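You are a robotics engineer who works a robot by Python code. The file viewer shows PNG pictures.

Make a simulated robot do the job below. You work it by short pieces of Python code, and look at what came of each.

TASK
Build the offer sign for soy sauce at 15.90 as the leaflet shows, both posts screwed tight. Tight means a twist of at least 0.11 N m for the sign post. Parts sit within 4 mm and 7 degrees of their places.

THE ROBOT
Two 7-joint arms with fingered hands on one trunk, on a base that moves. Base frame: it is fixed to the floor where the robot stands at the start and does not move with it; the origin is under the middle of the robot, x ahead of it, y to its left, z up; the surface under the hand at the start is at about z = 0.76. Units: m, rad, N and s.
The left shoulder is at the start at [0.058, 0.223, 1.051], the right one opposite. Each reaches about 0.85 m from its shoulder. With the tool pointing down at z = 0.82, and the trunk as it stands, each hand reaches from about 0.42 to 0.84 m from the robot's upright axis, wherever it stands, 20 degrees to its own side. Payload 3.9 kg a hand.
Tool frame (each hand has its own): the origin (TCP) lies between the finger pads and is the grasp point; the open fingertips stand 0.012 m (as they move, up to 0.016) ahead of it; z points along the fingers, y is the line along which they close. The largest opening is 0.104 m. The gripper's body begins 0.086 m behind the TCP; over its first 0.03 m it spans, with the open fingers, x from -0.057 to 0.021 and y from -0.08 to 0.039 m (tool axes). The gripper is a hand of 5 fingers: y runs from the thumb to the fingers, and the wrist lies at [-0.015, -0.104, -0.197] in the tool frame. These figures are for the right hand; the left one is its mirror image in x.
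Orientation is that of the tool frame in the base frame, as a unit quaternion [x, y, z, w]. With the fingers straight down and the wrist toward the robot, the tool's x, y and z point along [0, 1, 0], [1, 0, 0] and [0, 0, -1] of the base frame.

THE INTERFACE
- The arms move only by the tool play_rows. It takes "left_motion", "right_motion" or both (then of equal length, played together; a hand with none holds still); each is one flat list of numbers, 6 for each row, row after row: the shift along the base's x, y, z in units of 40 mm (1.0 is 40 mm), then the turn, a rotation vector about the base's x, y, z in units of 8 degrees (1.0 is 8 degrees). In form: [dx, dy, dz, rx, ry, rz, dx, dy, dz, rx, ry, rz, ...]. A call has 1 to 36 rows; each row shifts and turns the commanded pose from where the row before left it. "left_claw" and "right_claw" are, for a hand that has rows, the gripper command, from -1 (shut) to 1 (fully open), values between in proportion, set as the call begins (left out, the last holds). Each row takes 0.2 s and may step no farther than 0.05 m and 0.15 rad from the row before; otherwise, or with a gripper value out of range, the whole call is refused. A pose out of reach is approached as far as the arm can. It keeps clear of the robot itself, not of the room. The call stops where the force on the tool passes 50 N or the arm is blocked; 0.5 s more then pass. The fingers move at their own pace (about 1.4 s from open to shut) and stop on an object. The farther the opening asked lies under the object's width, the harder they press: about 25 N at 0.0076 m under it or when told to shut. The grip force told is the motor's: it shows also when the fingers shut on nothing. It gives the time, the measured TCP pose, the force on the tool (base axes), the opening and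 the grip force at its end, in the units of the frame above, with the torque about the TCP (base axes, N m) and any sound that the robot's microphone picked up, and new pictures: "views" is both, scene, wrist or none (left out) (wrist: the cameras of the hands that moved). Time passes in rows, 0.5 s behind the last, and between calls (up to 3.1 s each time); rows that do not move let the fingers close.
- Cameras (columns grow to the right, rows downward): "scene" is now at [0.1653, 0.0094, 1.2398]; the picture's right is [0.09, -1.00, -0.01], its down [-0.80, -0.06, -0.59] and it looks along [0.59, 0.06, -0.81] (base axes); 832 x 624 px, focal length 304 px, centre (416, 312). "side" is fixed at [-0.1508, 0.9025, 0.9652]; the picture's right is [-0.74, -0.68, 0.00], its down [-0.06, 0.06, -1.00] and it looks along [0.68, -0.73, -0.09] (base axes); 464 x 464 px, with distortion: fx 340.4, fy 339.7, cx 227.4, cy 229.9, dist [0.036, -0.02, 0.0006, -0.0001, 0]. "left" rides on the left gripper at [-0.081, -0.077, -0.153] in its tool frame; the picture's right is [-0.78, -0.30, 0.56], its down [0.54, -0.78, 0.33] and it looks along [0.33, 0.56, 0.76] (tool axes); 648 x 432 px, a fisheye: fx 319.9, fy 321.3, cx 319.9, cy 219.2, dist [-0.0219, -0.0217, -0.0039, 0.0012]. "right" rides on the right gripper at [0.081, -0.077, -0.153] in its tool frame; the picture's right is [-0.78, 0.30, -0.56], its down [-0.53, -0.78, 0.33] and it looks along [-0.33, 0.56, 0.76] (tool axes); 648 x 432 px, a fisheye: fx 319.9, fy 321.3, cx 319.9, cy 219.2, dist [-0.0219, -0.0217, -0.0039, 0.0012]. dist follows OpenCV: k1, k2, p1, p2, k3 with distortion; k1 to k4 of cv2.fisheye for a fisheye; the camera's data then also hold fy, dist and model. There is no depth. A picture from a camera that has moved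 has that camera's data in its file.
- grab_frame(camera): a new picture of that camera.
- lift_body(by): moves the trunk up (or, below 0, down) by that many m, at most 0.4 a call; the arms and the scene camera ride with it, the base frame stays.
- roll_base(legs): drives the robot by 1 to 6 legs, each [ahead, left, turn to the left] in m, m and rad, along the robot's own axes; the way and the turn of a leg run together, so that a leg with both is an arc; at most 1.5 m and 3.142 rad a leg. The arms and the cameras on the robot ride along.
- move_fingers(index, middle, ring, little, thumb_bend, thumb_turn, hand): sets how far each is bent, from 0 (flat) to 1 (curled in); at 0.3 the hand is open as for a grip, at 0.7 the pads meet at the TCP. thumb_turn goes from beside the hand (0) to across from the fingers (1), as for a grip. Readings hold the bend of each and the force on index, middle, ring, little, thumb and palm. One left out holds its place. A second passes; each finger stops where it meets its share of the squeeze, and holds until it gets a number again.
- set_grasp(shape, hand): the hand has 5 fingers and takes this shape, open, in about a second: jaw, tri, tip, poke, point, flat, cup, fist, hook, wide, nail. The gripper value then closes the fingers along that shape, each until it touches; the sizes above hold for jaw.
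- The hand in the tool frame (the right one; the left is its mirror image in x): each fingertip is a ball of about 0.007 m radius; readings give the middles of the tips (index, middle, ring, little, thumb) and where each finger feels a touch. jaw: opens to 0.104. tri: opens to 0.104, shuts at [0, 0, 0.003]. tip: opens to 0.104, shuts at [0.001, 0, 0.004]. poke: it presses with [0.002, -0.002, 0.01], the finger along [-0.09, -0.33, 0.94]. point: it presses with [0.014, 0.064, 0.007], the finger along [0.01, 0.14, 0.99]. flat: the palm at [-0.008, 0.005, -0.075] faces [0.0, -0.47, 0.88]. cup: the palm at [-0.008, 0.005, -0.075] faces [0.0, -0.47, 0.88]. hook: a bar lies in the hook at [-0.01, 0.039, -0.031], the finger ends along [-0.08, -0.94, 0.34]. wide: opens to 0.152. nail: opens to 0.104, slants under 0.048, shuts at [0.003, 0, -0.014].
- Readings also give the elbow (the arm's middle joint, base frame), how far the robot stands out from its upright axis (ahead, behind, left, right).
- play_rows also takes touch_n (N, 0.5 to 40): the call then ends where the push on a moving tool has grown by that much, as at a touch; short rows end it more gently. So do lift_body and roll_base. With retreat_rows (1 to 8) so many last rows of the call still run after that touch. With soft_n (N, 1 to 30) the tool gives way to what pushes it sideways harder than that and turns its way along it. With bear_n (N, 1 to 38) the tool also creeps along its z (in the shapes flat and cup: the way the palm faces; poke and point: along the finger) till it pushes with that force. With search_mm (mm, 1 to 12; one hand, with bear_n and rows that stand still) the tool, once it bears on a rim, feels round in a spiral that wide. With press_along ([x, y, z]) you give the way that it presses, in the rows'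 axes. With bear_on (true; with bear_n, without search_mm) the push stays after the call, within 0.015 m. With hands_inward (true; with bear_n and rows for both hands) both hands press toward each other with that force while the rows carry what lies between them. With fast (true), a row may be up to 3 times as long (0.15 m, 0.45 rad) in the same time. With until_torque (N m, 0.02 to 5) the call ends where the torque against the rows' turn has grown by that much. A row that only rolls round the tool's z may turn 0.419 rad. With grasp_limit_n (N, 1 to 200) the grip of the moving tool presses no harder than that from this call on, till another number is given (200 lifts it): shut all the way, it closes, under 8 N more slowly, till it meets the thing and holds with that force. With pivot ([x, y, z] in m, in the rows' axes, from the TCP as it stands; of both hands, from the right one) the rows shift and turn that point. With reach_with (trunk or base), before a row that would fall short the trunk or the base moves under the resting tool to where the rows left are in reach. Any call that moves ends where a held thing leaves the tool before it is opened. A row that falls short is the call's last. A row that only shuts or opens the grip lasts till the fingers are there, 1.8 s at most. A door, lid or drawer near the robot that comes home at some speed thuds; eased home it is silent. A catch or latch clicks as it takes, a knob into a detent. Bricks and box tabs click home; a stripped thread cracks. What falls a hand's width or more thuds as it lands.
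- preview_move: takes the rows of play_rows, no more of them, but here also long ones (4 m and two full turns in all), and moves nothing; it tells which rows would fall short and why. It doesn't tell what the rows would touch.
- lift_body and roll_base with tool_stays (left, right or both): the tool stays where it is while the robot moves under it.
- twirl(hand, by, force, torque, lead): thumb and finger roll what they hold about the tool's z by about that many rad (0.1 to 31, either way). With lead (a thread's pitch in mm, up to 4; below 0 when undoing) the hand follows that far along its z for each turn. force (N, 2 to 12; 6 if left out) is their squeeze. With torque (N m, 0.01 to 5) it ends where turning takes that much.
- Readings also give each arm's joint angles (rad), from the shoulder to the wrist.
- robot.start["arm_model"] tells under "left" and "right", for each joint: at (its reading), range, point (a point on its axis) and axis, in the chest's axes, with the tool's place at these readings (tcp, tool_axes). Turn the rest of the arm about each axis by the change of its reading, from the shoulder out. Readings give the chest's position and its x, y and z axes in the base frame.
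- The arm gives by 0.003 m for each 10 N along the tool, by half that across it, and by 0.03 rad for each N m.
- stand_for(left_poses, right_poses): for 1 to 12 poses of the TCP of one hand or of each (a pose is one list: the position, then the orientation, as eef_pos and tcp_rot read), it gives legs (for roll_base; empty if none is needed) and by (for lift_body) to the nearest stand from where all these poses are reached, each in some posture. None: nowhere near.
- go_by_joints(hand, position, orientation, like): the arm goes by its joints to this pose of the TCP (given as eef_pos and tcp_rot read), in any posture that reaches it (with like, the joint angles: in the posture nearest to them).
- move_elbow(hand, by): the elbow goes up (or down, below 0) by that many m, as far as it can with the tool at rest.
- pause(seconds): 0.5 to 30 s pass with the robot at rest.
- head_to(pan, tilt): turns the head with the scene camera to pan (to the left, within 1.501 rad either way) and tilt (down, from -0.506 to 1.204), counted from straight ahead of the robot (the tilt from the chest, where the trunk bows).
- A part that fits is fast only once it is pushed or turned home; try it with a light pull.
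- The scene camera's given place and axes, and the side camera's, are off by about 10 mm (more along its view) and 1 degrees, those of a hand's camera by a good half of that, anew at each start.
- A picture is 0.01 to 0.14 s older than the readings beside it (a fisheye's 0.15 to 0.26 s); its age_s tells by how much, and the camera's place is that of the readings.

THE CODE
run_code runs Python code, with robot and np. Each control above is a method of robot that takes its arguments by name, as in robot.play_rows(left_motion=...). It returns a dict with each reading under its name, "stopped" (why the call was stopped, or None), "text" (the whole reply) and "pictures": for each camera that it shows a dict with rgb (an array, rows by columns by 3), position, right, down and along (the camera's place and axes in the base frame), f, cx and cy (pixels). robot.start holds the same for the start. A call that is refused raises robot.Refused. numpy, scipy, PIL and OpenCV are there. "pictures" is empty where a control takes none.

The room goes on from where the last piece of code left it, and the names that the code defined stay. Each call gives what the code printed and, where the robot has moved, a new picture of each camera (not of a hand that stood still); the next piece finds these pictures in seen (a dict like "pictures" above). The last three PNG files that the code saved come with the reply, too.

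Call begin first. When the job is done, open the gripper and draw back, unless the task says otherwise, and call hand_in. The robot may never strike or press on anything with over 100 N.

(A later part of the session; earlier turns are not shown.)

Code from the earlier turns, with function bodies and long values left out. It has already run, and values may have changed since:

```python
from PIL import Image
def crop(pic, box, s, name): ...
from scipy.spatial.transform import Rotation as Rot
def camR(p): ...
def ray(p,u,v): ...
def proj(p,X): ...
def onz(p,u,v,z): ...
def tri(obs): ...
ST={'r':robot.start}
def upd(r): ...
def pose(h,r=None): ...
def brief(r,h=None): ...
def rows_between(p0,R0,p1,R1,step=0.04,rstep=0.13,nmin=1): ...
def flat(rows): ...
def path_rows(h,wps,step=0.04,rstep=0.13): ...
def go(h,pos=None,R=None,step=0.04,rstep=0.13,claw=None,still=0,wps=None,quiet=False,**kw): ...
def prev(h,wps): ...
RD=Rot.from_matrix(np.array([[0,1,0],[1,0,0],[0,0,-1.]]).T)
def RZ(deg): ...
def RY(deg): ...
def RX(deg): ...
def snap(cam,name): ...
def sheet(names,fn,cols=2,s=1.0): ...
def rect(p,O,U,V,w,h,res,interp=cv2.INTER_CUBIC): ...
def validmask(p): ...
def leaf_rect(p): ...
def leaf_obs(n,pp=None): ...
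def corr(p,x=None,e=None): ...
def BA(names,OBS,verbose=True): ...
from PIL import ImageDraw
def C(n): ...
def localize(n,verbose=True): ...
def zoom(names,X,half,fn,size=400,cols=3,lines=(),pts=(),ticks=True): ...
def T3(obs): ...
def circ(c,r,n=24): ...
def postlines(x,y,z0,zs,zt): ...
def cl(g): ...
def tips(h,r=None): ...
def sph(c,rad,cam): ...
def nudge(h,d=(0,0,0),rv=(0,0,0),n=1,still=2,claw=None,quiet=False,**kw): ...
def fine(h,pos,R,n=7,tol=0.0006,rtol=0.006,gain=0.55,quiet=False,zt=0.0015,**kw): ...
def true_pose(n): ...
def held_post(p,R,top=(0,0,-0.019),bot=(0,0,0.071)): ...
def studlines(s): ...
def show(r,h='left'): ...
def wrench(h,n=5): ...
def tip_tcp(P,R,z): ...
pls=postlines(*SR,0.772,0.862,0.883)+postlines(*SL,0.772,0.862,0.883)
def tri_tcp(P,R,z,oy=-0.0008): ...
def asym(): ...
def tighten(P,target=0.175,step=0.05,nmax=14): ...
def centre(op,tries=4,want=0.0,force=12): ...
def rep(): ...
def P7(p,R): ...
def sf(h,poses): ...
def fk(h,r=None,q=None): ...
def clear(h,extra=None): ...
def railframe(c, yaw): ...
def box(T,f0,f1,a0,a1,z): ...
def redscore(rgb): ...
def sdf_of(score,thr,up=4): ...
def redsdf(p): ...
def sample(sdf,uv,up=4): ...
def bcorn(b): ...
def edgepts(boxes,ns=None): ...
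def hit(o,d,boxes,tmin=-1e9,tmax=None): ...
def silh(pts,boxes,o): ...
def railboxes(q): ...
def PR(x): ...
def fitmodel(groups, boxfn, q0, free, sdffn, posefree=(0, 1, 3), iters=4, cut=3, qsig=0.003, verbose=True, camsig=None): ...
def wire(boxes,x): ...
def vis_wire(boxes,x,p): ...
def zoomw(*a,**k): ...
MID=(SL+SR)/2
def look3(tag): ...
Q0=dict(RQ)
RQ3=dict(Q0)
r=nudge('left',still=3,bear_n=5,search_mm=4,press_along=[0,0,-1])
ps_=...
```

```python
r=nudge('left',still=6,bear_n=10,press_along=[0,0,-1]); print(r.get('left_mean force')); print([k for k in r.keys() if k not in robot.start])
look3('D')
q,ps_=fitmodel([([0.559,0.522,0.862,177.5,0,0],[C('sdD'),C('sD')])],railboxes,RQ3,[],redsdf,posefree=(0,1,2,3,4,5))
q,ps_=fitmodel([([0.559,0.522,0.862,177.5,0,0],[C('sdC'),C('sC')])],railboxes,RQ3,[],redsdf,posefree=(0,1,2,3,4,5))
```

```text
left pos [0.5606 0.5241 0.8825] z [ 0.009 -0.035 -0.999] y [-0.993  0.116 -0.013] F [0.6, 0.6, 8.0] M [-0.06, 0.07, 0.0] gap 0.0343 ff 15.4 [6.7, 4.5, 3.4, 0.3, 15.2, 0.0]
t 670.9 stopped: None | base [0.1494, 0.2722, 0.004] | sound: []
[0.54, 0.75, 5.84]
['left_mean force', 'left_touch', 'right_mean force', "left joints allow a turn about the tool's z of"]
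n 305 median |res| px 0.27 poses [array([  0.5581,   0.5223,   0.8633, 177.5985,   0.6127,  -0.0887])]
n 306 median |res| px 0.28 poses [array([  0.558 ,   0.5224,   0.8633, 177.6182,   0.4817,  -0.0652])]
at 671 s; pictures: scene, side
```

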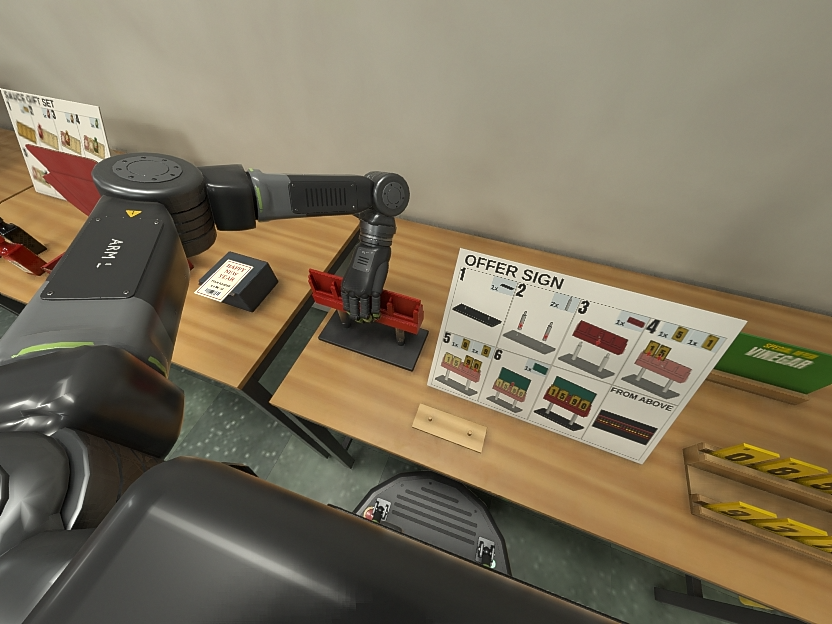

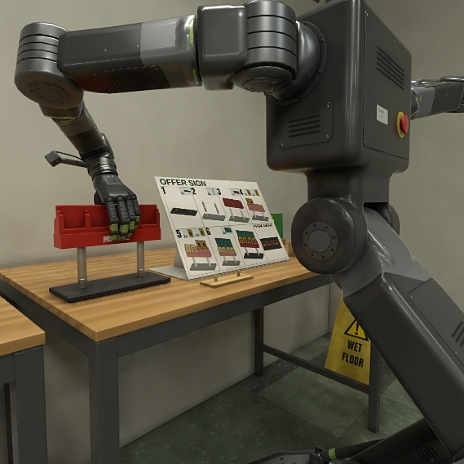

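```python
r=nudge('left',(0,0,0.0015),claw=cl(0.075),still=3)
p,R=pose('left')
wps=[(p+[0,0,0.095],R),([0.53,0.60,1.0],R)]+[([0.53,0.60,1.0],RZ(a)*RD) for a in (-135,-90,-45,0)]
r=prev('left',wps)
if r['text'].startswith('every'):
    r=go('left',*wps[0],step=0.012,touch_n=4,still=1); clear('left')
    if not r['stopped']:
        r=go('left',*wps[1],step=0.025,still=3); snap('left','l17')
        for k,w in enumerate(wps[2:]):
            r=go('left',*w,rstep=0.1,still=3); snap('left','l%d'%(18+k)); localize('l%d'%(18+k))
        sheet(['l17','l18','l19','l20','l21'],'a.png')
```

```text
left pos [0.5601 0.5236 0.8792] z [ 0.007 -0.032 -0.999] y [-0.993  0.116 -0.01 ] F [-0.6, 0.5, -0.2] M [-0.01, 0.04, -0.02] gap 0.0746 ff 0.1 [0.0, 0.1, 0.1, 0.0, 0.1, 0.0]
t 672.2 stopped: None | base [0.1494, 0.2722, 0.004] | sound: []
every row is in reach
left fingertips at the last pose, as now bent (base frame): [[0.574, 0.594, 0.997], [0.574, 0.612, 0.997], [0.575, 0.628, 1.001], [0.576, 0.642, 1.015], [0.484, 0.6, 0.998]]
left pos [0.5618 0.5242 0.9742] z [ 0.011 -0.033 -0.999] y [-0.993  0.116 -0.015] F [-0.3, -0.7, -0.3] M [0.0, 0.0, 0.03] gap 0.0761 ff 0.0 [0.0, 0.1, 0.0, 0.0, 0.0, 0.1]
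t 676.5 stopped: None | base [0.1494, 0.2722, 0.004] | sound: []
axis-to-leaflet: upper 0.434 fore 0.215 wrist 0.185 hand 0.165 cam 0.185 elbow [0.424 0.692 1.215] wrist [0.658 0.503 1.176]
left pos [0.5288 0.5992 0.999 ] z [ 0.008 -0.03  -1.   ] y [-0.993  0.116 -0.012] F [-0.5, 0.0, -1.1] M [0.02, -0.01, 0.01] gap 0.0761 ff 0.0 [0.1, 0.1, 0.0, 0.1, 0.0, 0.0]
t 677.9 stopped: None | base [0.1494, 0.2722, 0.004] | sound: []
left pos [0.5291 0.5999 1.0017] z [-0.002 -0.004 -1.   ] y [-0.703 -0.711  0.004] F [-0.5, 0.9, 0.7] M [-0.01, 0.02, -0.02] gap 0.0761 ff 0.0 [0.0, 0.0, 0.0, 0.0, 0.0, 0.0]
t 680.6 stopped: None | base [0.1494, 0.2722, 0.004] | sound: []
l18 no leaflet fix 0
left pos [0.5305 0.5999 1.0004] z [-0.002 -0.006 -1.   ] y [-0.006 -1.     0.006] F [-0.5, 0.1, 0.0] M [-0.01, 0.0, 0.0] gap 0.0761 ff 0.0 [0.1, 0.1, 0.1, 0.0, 0.0, 0.0]
t 682.9 stopped: None | base [0.1494, 0.2722, 0.004] | sound: []
l19 65 e [-1.8  1.2 -1.   0.2 -3.  -0.7] rms 0.08
left pos [0.5296 0.6004 1.0001] z [-0.004  0.005 -1.   ] y [ 0.704 -0.71  -0.006] F [-0.3, 0.2, 0.4] M [-0.01, -0.03, -0.01] gap 0.0761 ff 0.0 [0.0, 0.0, 0.0, 0.0, 0.1, 0.0]
t 685.2 stopped: None | base [0.1494, 0.2722, 0.004] | sound: []
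l20 19 e [-0.2  1.4 -0.8 -0.7  0.3  2.1] rms 0.07
left pos [0.5291 0.5995 1.0008] z [ 0.007 -0.001 -1.   ] y [1.    0.003 0.007] F [0.4, -0.3, -0.2] M [-0.01, -0.02, 0.01] gap 0.0761 ff 0.1 [0.0, 0.0, 0.0, 0.1, 0.0, 0.1]
t 687.5 stopped: None | base [0.1494, 0.2722, 0.004] | sound: []
l21 no leaflet fix 4
at 688 s; pictures: scene, left, side, a.png
```

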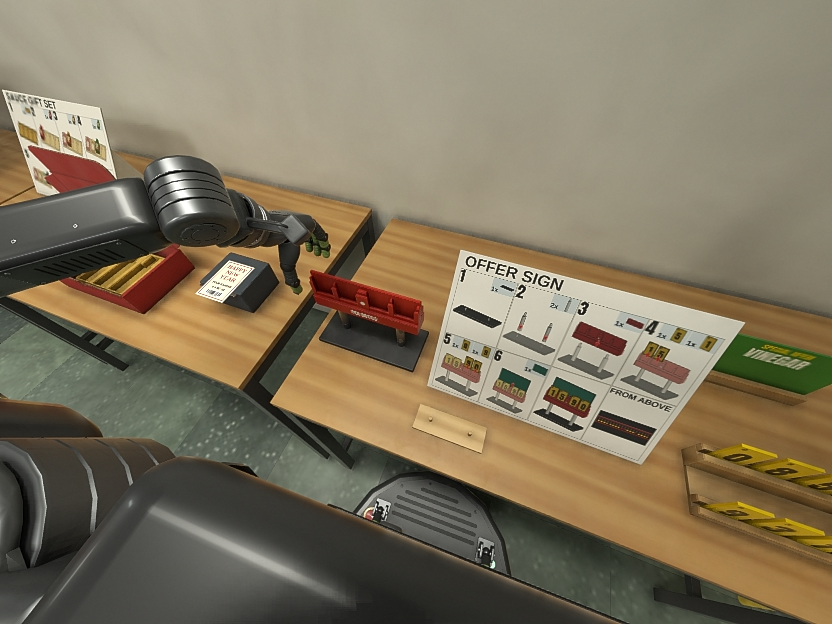

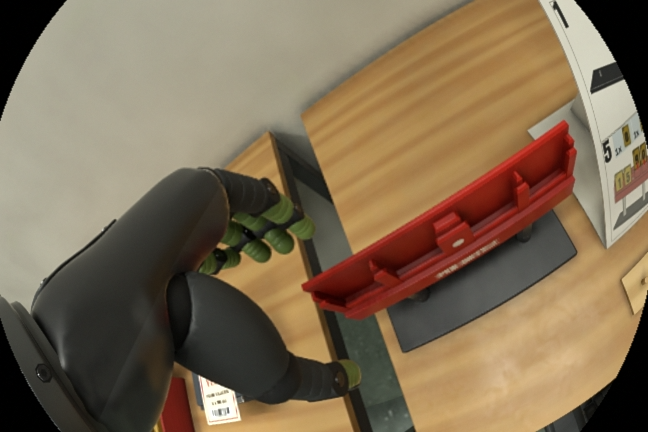

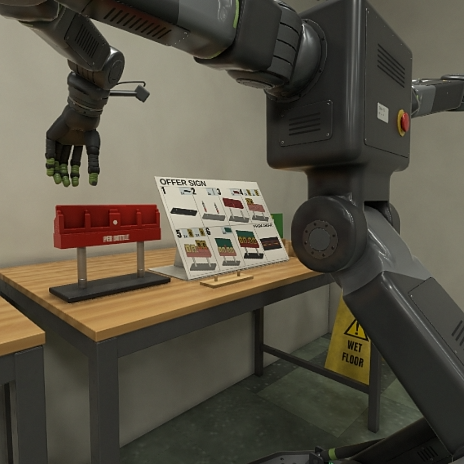

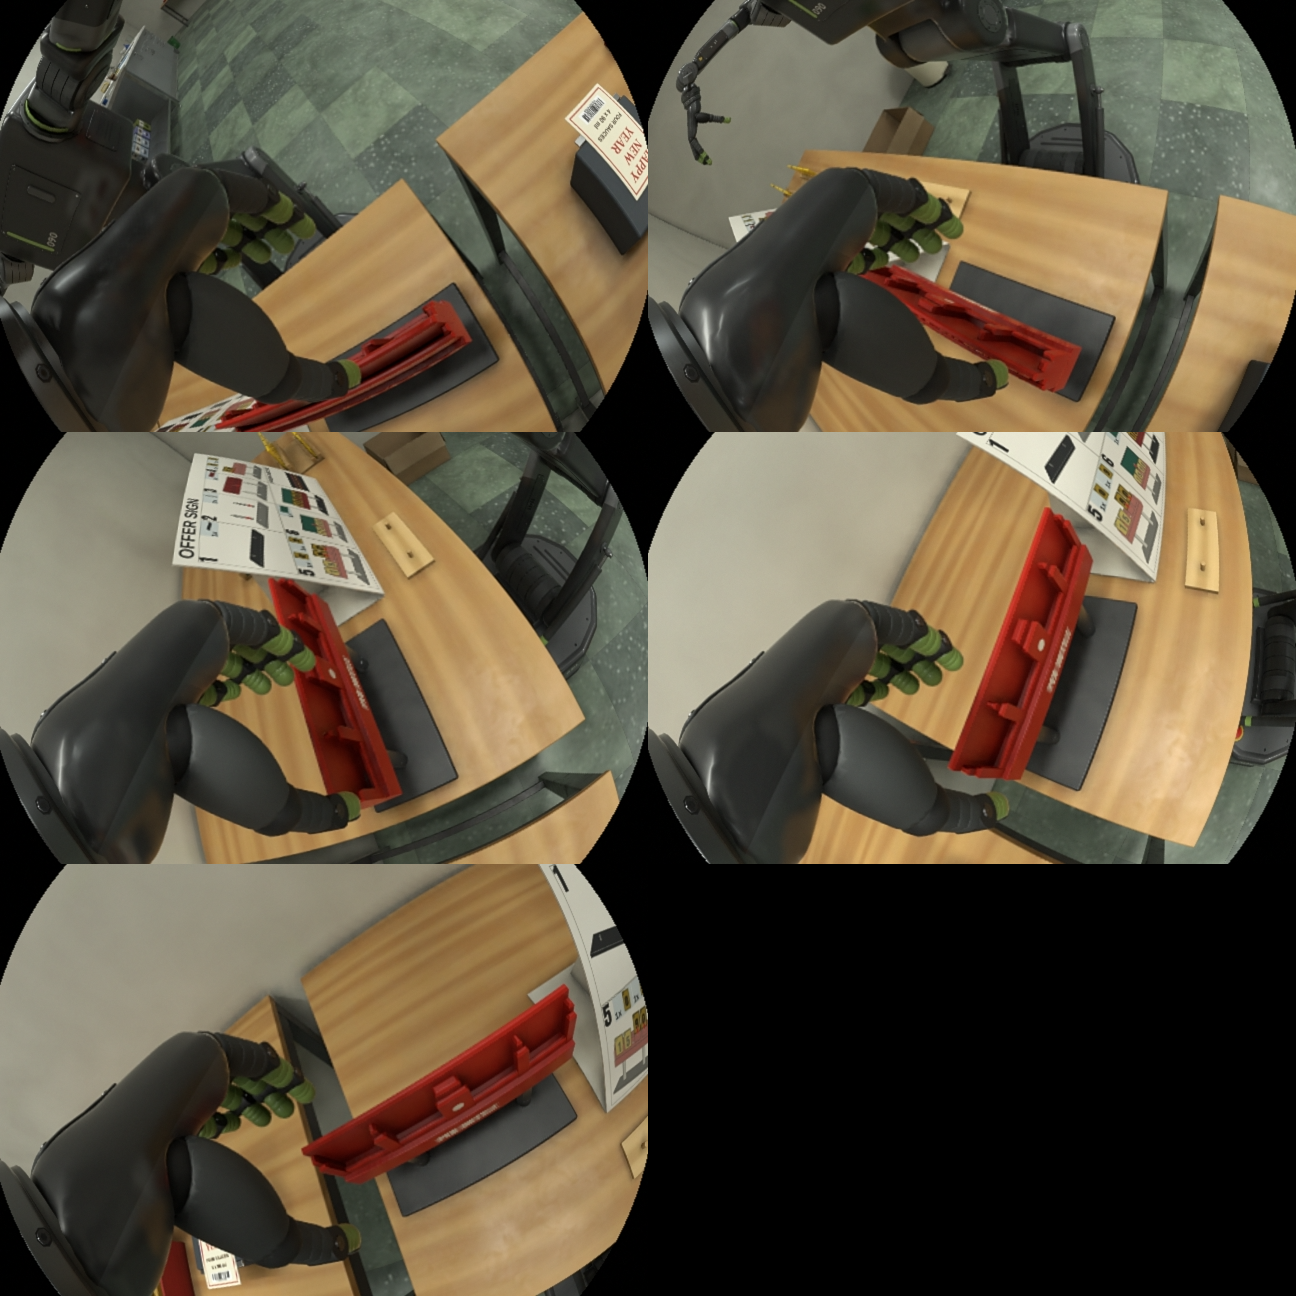

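```python
for n,p in [('l22',[0.628,0.665,0.975]),('l23',[0.622,0.575,0.975])]:
    r=go('left',p,RD,step=0.02,still=3); snap('left',n); localize(n); clear('left')
snap('scene','s6'); localize('s6'); snap('side','sd5')
for vs in (['l19','l20','l21','l22','l23'],['sd5','s6']):
    q,ps_=fitmodel([([0.559,0.522,0.863,177.5,0,0],[C(v) for v in vs])],railboxes,RQ3,[],redsdf,posefree=(0,1,2,3,4,5))
XR=np.array([0.5595,0.5225,0.863,177.5,0,0]); c_,R_=PR(XR)
Fv,Av=R_.apply([1,0,0]),R_.apply([0,1,0])
def bright(im,g=1.7): return np.clip(255*(im/255.)**0.75*1.25,0,255).astype(np.uint8)
ims=[]
for n in ['l22','l23']:
    im=rect(C(n),c_-Fv*0.025-Av*0.125+[0,0,0.069],Av,Fv,1667,400,0.00015)[0]; im=Image.fromarray(bright(im)); dr=ImageDraw.Draw(im)
    for a in range(-120,121,10): x=(a+125)/0.15; dr.line([(x,0),(x,8)],fill=(0,255,255)); dr.text((x-8,10),str(a),fill=(0,255,255))
    for f_ in range(-20,31,5): y=(f_+25)/0.15; dr.line([(0,y),(8,y)],fill=(0,255,255)); dr.text((10,y-5),str(f_),fill=(0,255,255)); dr.line([(1659,y),(1667,y)],fill=(0,255,255))
    ims.append(np.array(im))
Image.fromarray(np.vstack(ims)).save('a.png')
zoom(['l21'],c_+[0,0.03,0.06],0.075,'b.png',size=1100,cols=1)
```

```text
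left pos [0.6295 0.6656 0.9744] z [-0.004  0.004 -1.   ] y [ 1.     0.    -0.004] F [-0.2, -1.0, 0.7] M [-0.02, 0.04, -0.01] gap 0.0761 ff 0.0 [0.0, 0.0, 0.0, 0.0, 0.0, 0.0]
t 689.6 stopped: None | base [0.1493, 0.2722, 0.004] | sound: []
l22 no leaflet fix 0
axis-to-leaflet: upper 0.499 fore 0.371 wrist 0.348 hand 0.309 cam 0.262 elbow [0.252 0.81  1.194] wrist [0.525 0.679 1.174]
left pos [0.621  0.5751 0.974 ] z [-0.003 -0.003 -1.   ] y [ 1.     0.003 -0.003] F [-0.4, -0.8, -0.2] M [0.01, 0.01, 0.03] gap 0.0761 ff 0.0 [0.1, 0.0, 0.1, 0.1, 0.1, 0.0]
t 691.3 stopped: None | base [0.1494, 0.2722, 0.004] | sound: []
l23 no leaflet fix 0
axis-to-leaflet: upper 0.499 fore 0.300 wrist 0.268 hand 0.218 cam 0.193 elbow [0.294 0.795 1.198] wrist [0.515 0.589 1.173]
s6 69 e [-0.4  1.3 -0.6  0.  -0.1  0.1] rms 0.05
n 679 median |res| px 0.58 poses [array([  0.5592,   0.5219,   0.8636, 177.5236,   1.1186,   0.5346])]
n 354 median |res| px 0.16 poses [array([  0.558 ,   0.5222,   0.8633, 177.673 ,   0.4326,   0.0239])]
at 691 s; pictures: scene, left, side, a.png, b.png
```

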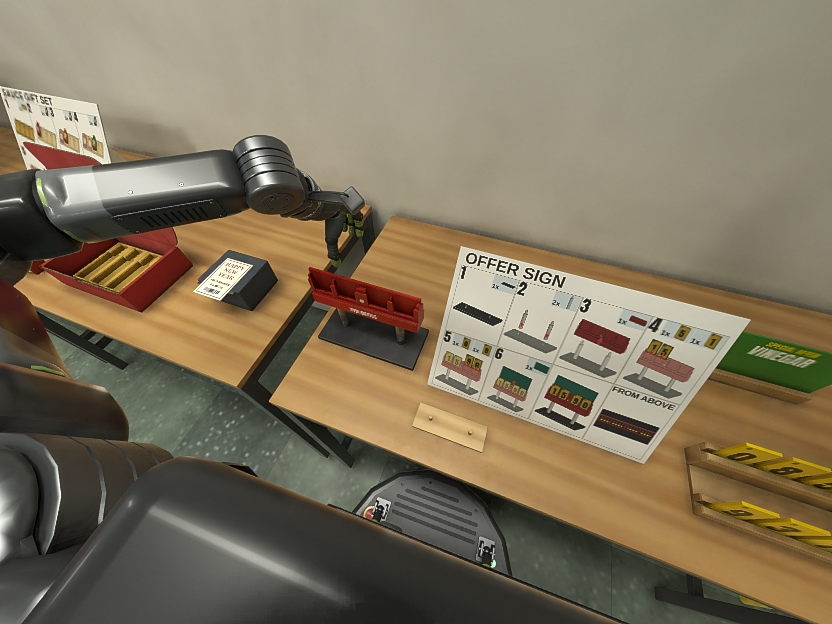

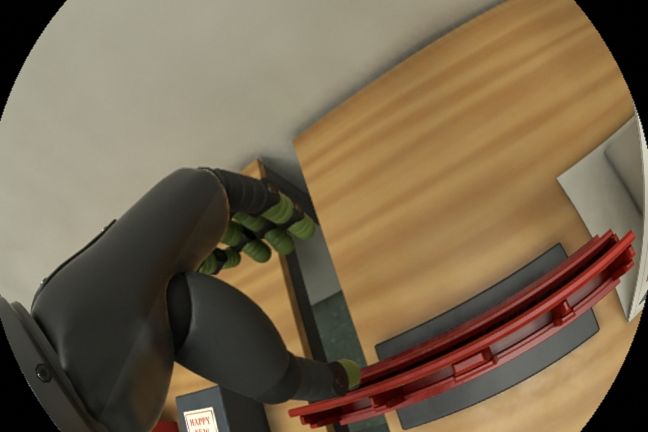

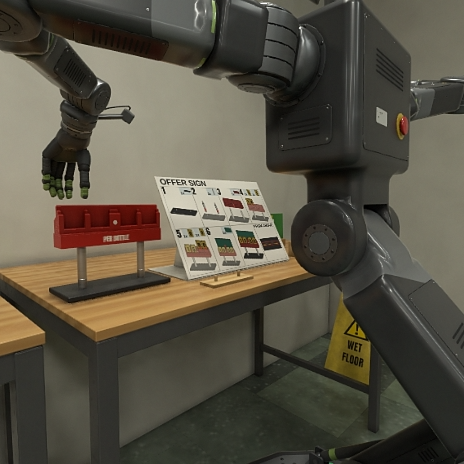

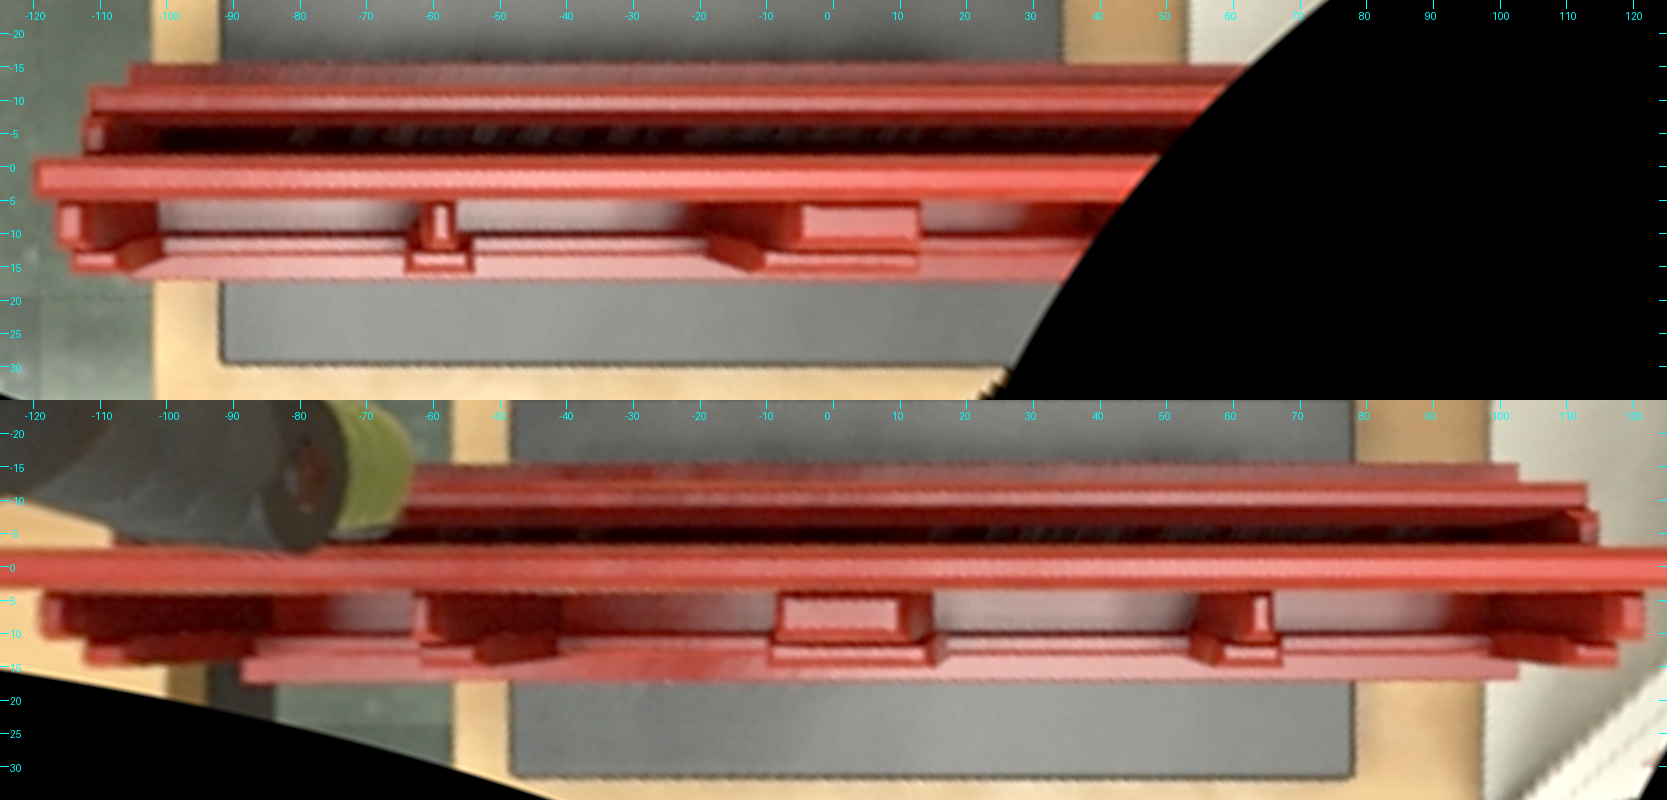

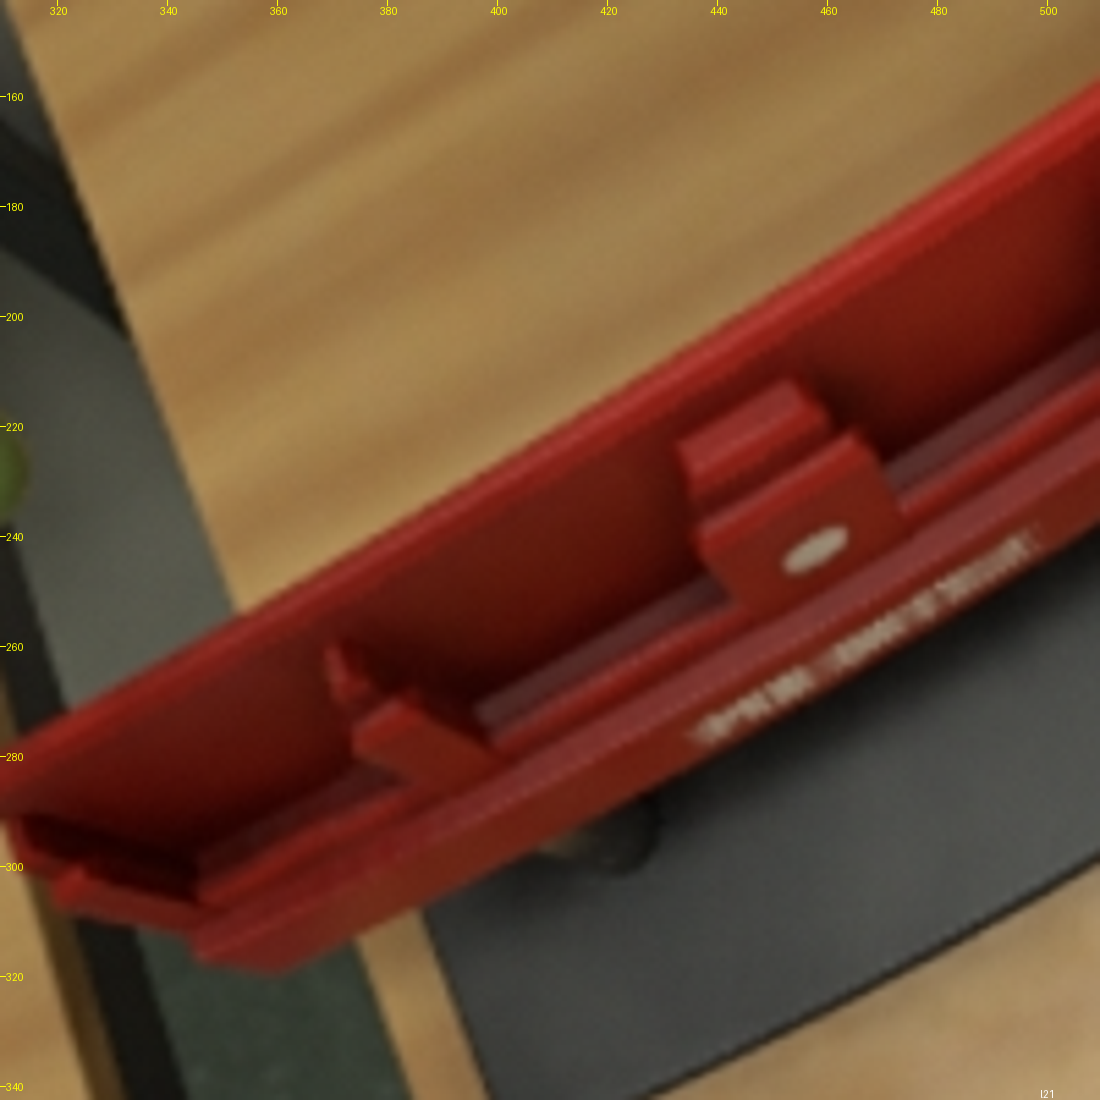

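```python
zoom(['r6','r4','r3','r5','r2','s0'],[0.45,-0.27,0.82],0.16,'a.png',size=640,cols=3)
zoom(['r6'],[0.47,-0.22,0.83],0.09,'b.png',size=1100,cols=1)
```

```text
at 691 s; pictures: a.png, b.png
```

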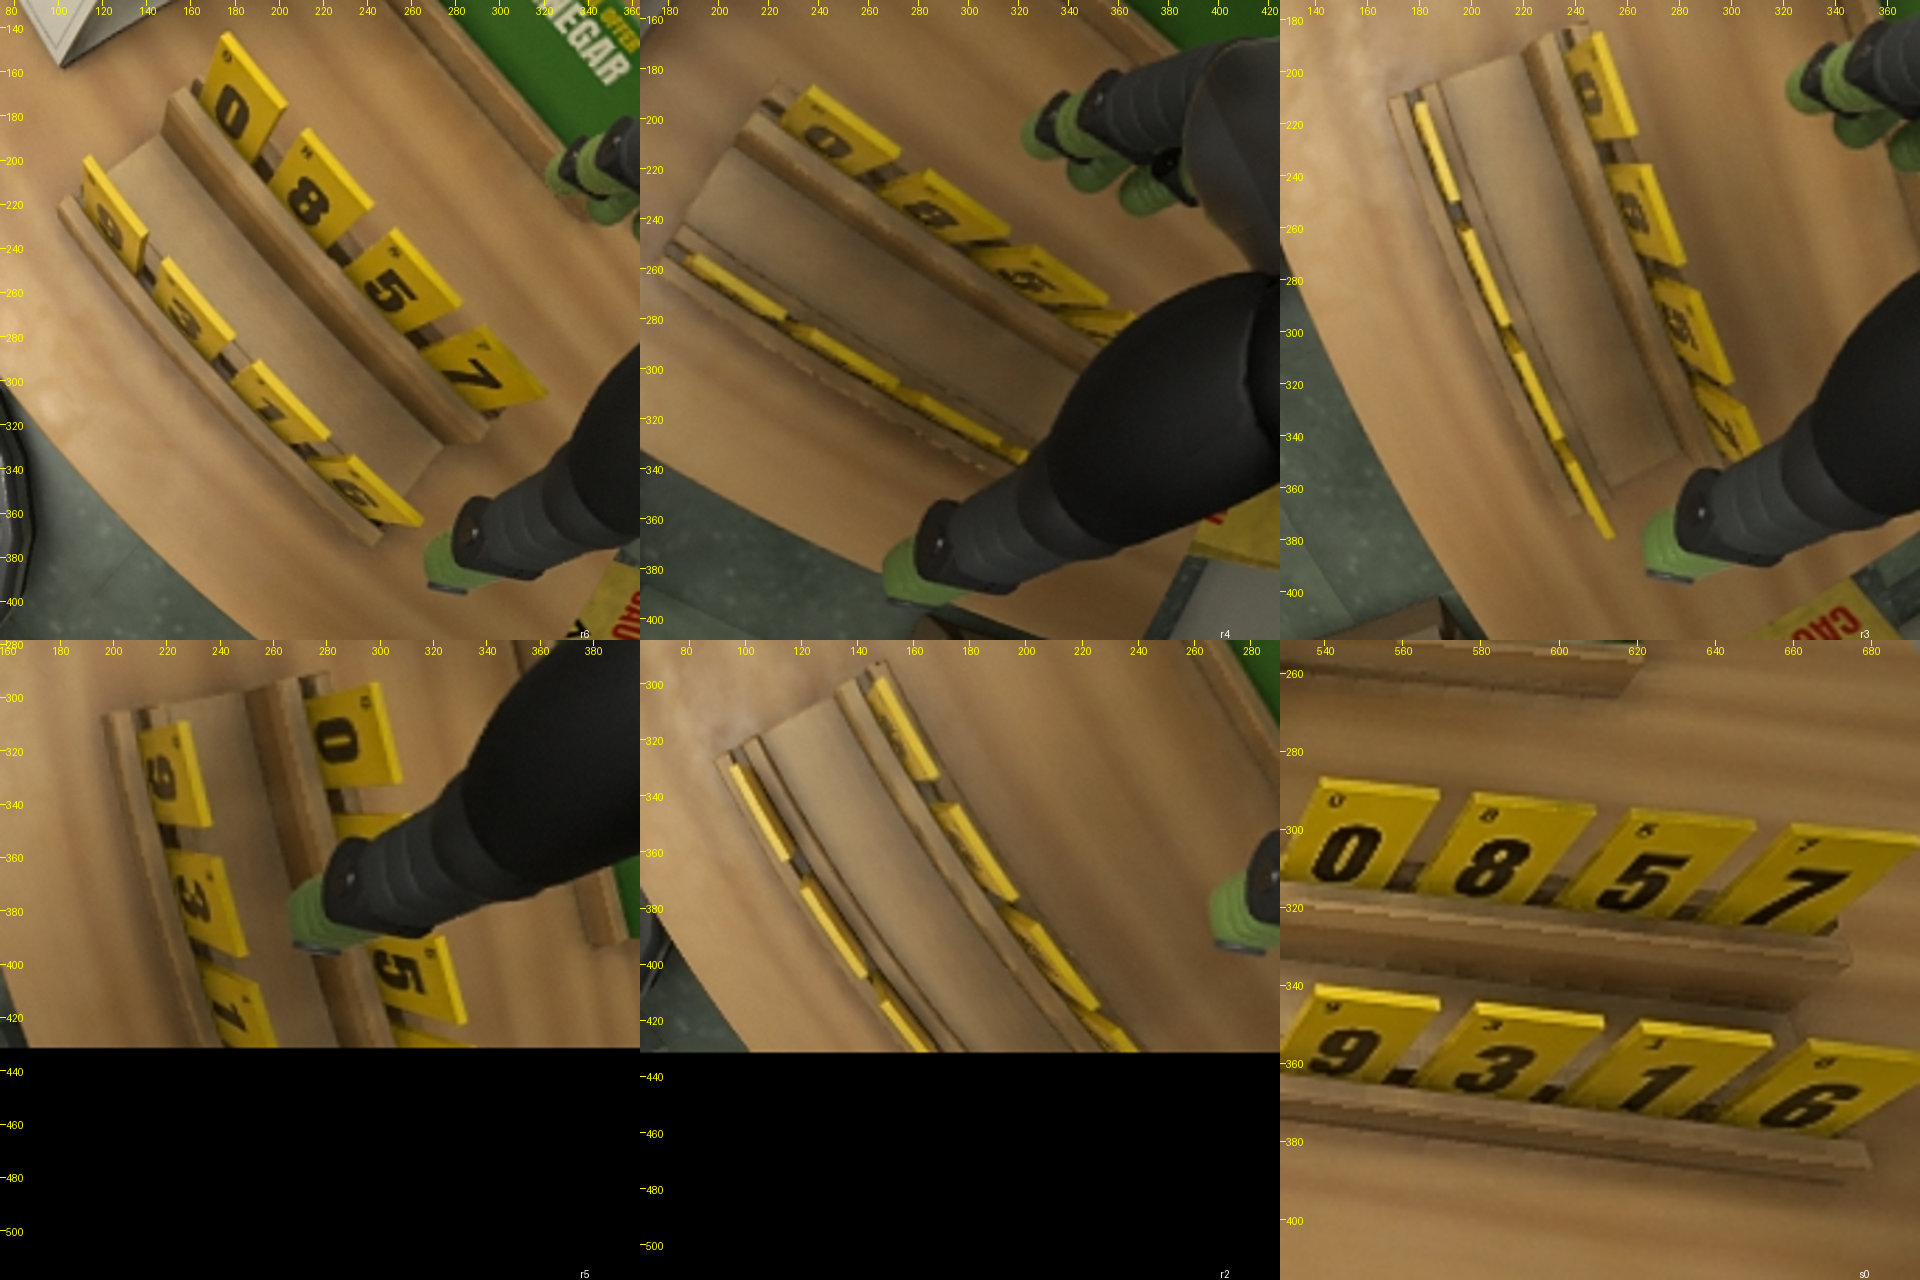

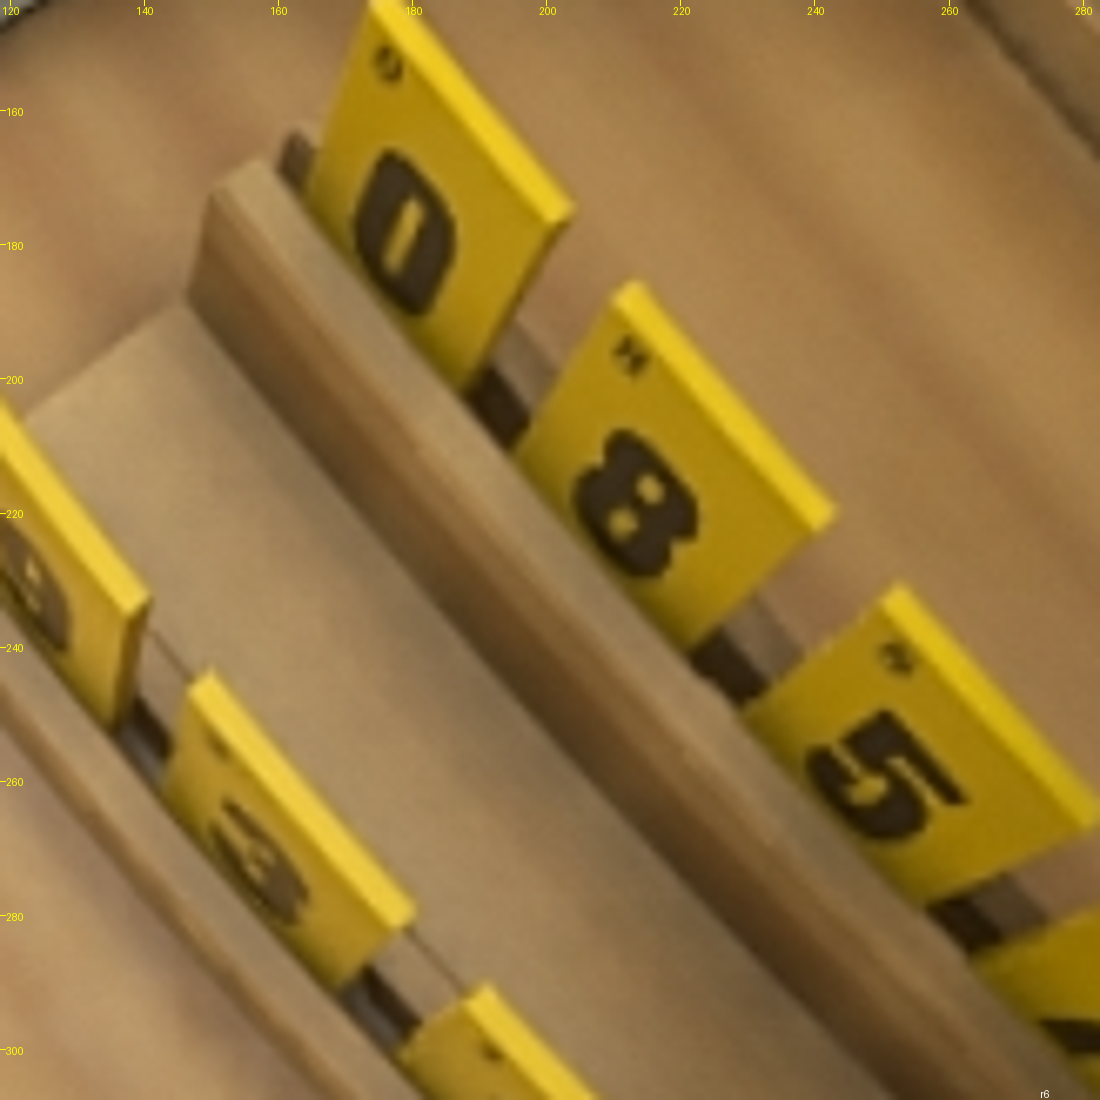

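```python
N6=['r6','r4','r3','r5','r2','s0']
picks={'0':([(174.5,143),(237,187.5),(248.5,185.5),(298,295),(148,298),(539,287.7)],[(202.5,176),(272,213.5),(262,224),(306,332),(167,333.5),(569.3,290.5)]),
'5':([(251.5,232),(325,251.5),(283,283),(322,390),(201,384),(618.5,295.7)],[(281.5,266),(355,273),(298.5,319),(330,422),(224,415),(650,298.5)]),
'9':([(113.5,199),(191,256),(180,212),(226,309),(97,329),(538,341)],[(139.3,233.5),(226,279),(193,250),(234,348),(115.5,362),(569.5,344.7)]),
'1':([(190,292),(280,311),(219,308),(248,406),(150,414),(621.5,350)],[(221.5,325),(312.5,330),(234,340),None,None,(654.5,353.7)])}
def yelsdf(p):
    a=np.asarray(p['rgb']).astype(np.float32)
    return sdf_of(0.5*(a[...,0]+a[...,1])-2.6*a[...,2],22)
TQ=dict(w=0.0225,t=0.0025,h=0.05)
def tileboxes(q): return [(-q['t'],q['t'],-q['w'],q['w'],-q['h'],0)]
TILE={}; grp=[]
for k,(a,b) in picks.items():
    A=T3([(n,*u) for n,u in zip(N6,a) if u]); B_=T3([(n,*u) for n,u in zip(N6,b) if u]); d=A-B_
    print(k,(A+B_)/2,np.linalg.norm(d),np.degrees(np.arctan2(-d[0],d[1])))
    grp.append(([*((A+B_)/2),177,0,0],[C(n) for n in N6]))
TQ,pt=fitmodel(grp,tileboxes,TQ,['w','t'],yelsdf,posefree=(0,1,2,3,4),cut=1.5,iters=3)
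TILE=dict(zip(picks,pt))
zoomw(['r6','r5','s0'],[0.45,-0.25,0.82],0.13,'a.png',[(tileboxes(TQ),x) for x in pt],size=640,cols=3)
Rt=RZ(-2.7)*RD
sf('right',[([0.41,-0.30,0.83],Rt),([0.50,-0.30,0.86],Rt),([0.42,-0.17,0.83],Rt),([0.41,-0.30,1.0],Rt)])
sf('right',[([0.556,0.61,0.955],Rt),([0.556,0.61,1.04],Rt),([0.548,0.435,0.955],Rt)])
```

```text
[ 0.4899 -0.1429  0.8758] miss mm [1.6 0.9 0.4 1.2 0.6 0.2]
[ 0.4873 -0.1882  0.8766] miss mm [0.4 1.  0.2 1.4 0.1 0.6]
0 [ 0.4886 -0.1655  0.8762] 0.04539843363759531 -3.3520519697060207
[ 0.4841 -0.2607  0.8766] miss mm [0.6 0.9 2.  1.8 2.1 1.2]
[ 0.482  -0.307   0.8766] miss mm [1.  0.7 0.2 1.2 0.7 0.7]
5 [ 0.4831 -0.2838  0.8766] 0.0463400618114751 -2.6245615050371875
[ 0.4104 -0.14    0.845 ] miss mm [0.6 0.7 0.9 0.5 1.7 0.5]
[ 0.4079 -0.1851  0.8455] miss mm [1.1 0.  1.2 1.3 2.1 1. ]
9 [ 0.4091 -0.1625  0.8452] 0.0452491649725511 -3.1642251477498142
[ 0.4051 -0.2594  0.8437] miss mm [0.9 1.4 1.  4.3 1.5 2.2]
[ 0.4027 -0.3033  0.8486] miss mm [1.  0.6 1.  1.1]
1 [ 0.4039 -0.2814  0.8462] 0.044319075816589386 -3.1187336806740182
n 971 median |res| px 0.34 poses [array([  0.487 ,  -0.1657,   0.8793, 176.7232,   0.007 ,   0.    ]), array([  0.4848,  -0.285 ,   0.8752, 177.1626,  -4.143 ,   0.    ]), array([  0.4075,  -0.1628,   0.8493, 178.0924,   0.2772,   0.    ]), array([  0.4049,  -0.2821,   0.8409, 177.0209,  -3.0839,   0.    ])]
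{'w': 22.5, 't': 2.8}
legs: [] by: 0.0
legs: [[0.0, 0.15, 0.0]] by: 0.0
at 691 s; pictures: scene, side, a.png
```

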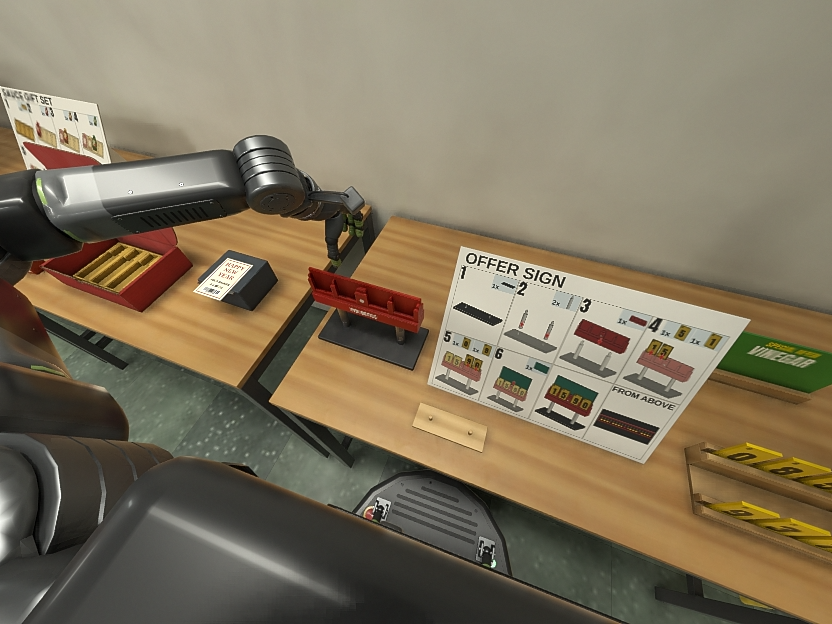

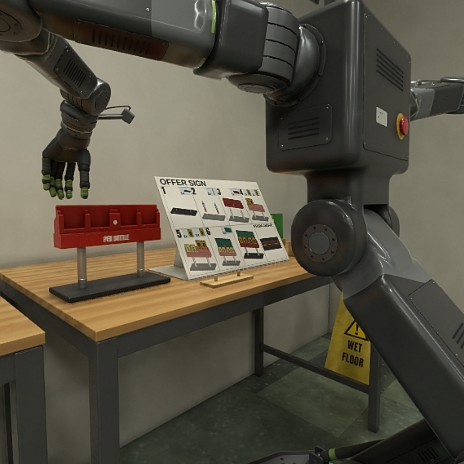

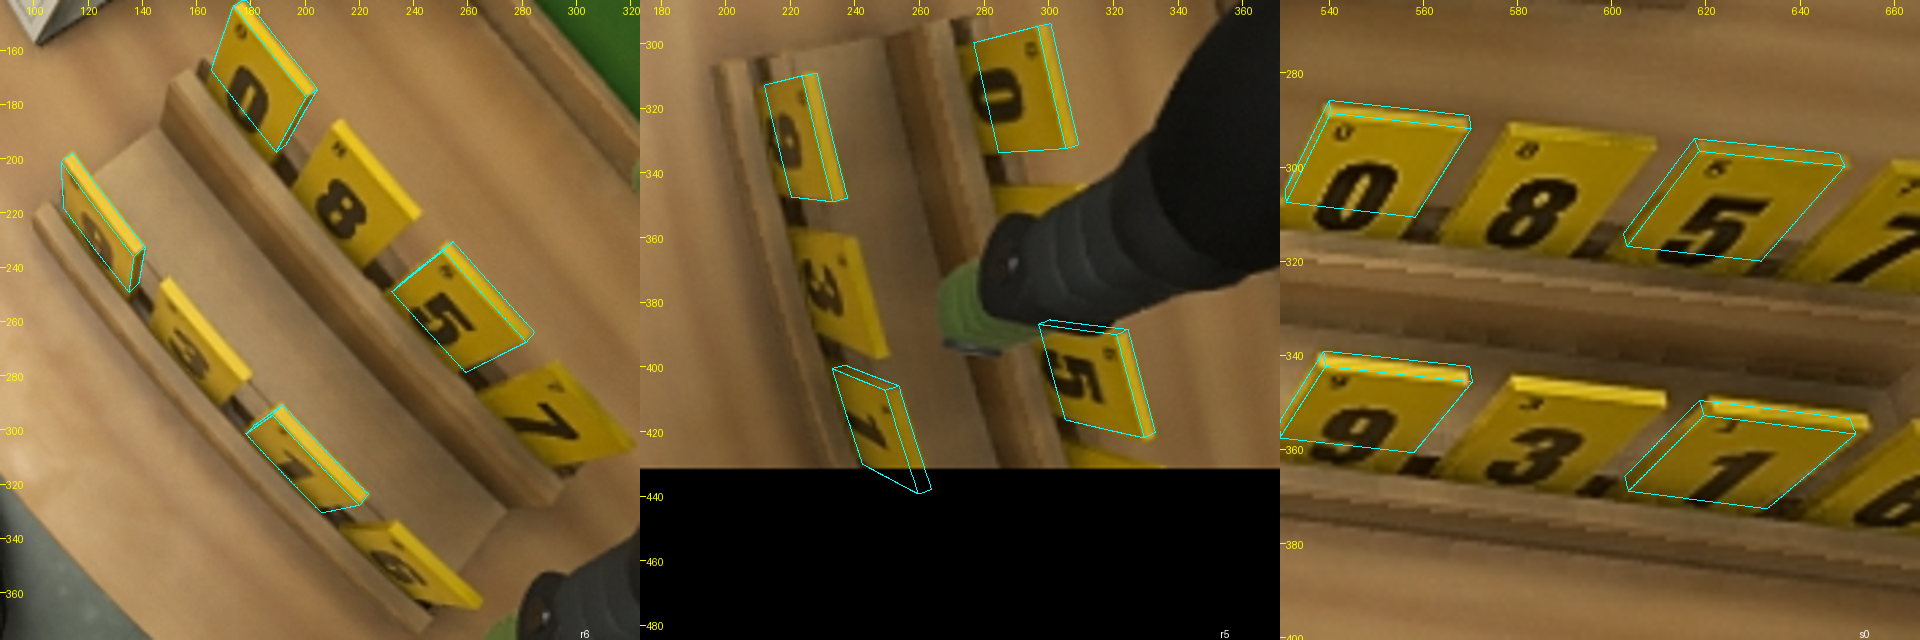

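```python
TOP={'1':np.array([0.4032,-0.2815,0.846]),'5':np.array([0.4831,-0.2838,0.8766]),'9':np.array([0.4091,-0.1625,0.8455]),'0':np.array([0.4886,-0.1655,0.8764])}
Rt=RZ(-2.8)*RD
def drive_to(x,y,th=0.0):
    bx,by,bt=ST['r']['robot x, y, heading']; d=Rot.from_euler('z',-bt).apply([x-bx,y-by,0])
    r=upd(robot.roll_base(legs=[[float(d[0]),float(d[1]),float(th-bt)]])); print('base',r['robot x, y, heading'],r['stopped']); return r
r=go('left',wps=[([0.60,0.62,1.06],RD),([0.46,0.70,1.16],RZ(10)*RD)])
r=go('right',[0.47,-0.05,1.15],RD)
r=drive_to(0.0,0.272)
r=drive_to(0.0,0.03)
r=upd(robot.head_to(pan=-0.3,tilt=0.9))
r=upd(robot.set_grasp(shape='tri',hand='right'))
brief(r)
t=TOP['1']
prev('right',[(t+[0,0,0.08],Rt),(t+[0,0,-0.007],Rt),(t+[0,0,0.12],Rt),([0.40,-0.12,1.06],Rt)])
```

```text
left pos [0.4613 0.6979 1.16  ] z [-0.002 -0.009 -1.   ] y [ 0.985  0.17  -0.004] F [-0.5, 0.8, -0.2] M [-0.06, 0.0, 0.0] gap 0.0762 ff 0.1 [0.0, 0.0, 0.0, 0.0, 0.0, 0.0]
t 694.1 stopped: None | base [0.1493, 0.2722, 0.004] | sound: []
right pos [ 0.4691 -0.049   1.1489] z [-0.001 -0.001 -1.   ] y [ 1.     0.003 -0.001] F [0.1, 0.3, 0.0] M [0.02, -0.02, 0.0] gap 0.1036 ff 0.1 [0.1, 0.0, 0.1, 0.0, 0.1, 0.0]
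t 696.6 stopped: None | base [0.1494, 0.2722, 0.004] | sound: []
base [-0.0016, 0.2702, -0.003] None
base [0.0013, 0.0284, -0.003] None
left pos [0.3165 0.4556 1.161 ] z [ 0.    -0.003 -1.   ] y [ 0.986  0.168 -0.   ] F [-0.1, -1.2, -0.1] M [0.04, 0.02, 0.03] gap 0.0762 ff 0.0 [0.0, 0.0, 0.0, 0.1, 0.0, 0.0]
right pos [ 0.323  -0.2919  1.1499] z [-0.001 -0.001 -1.   ] y [ 1.    -0.    -0.001] F [-0.8, -0.1, 0.5] M [-0.02, -0.04, 0.0] gap 0.1021 ff 0.0 [0.0, 0.0, 0.1, 0.0, 0.0, 0.0]
t 703.2 stopped: None | base [0.0013, 0.0285, -0.003] | sound: []
every row is in reach
right fingertips at the last pose, as now bent (base frame): [[0.458, -0.116, 1.057], [0.458, -0.133, 1.056], [0.392, -0.146, 1.11], [0.389, -0.158, 1.117], [0.341, -0.119, 1.058]]
at 703 s; pictures: scene, right, left, side
```

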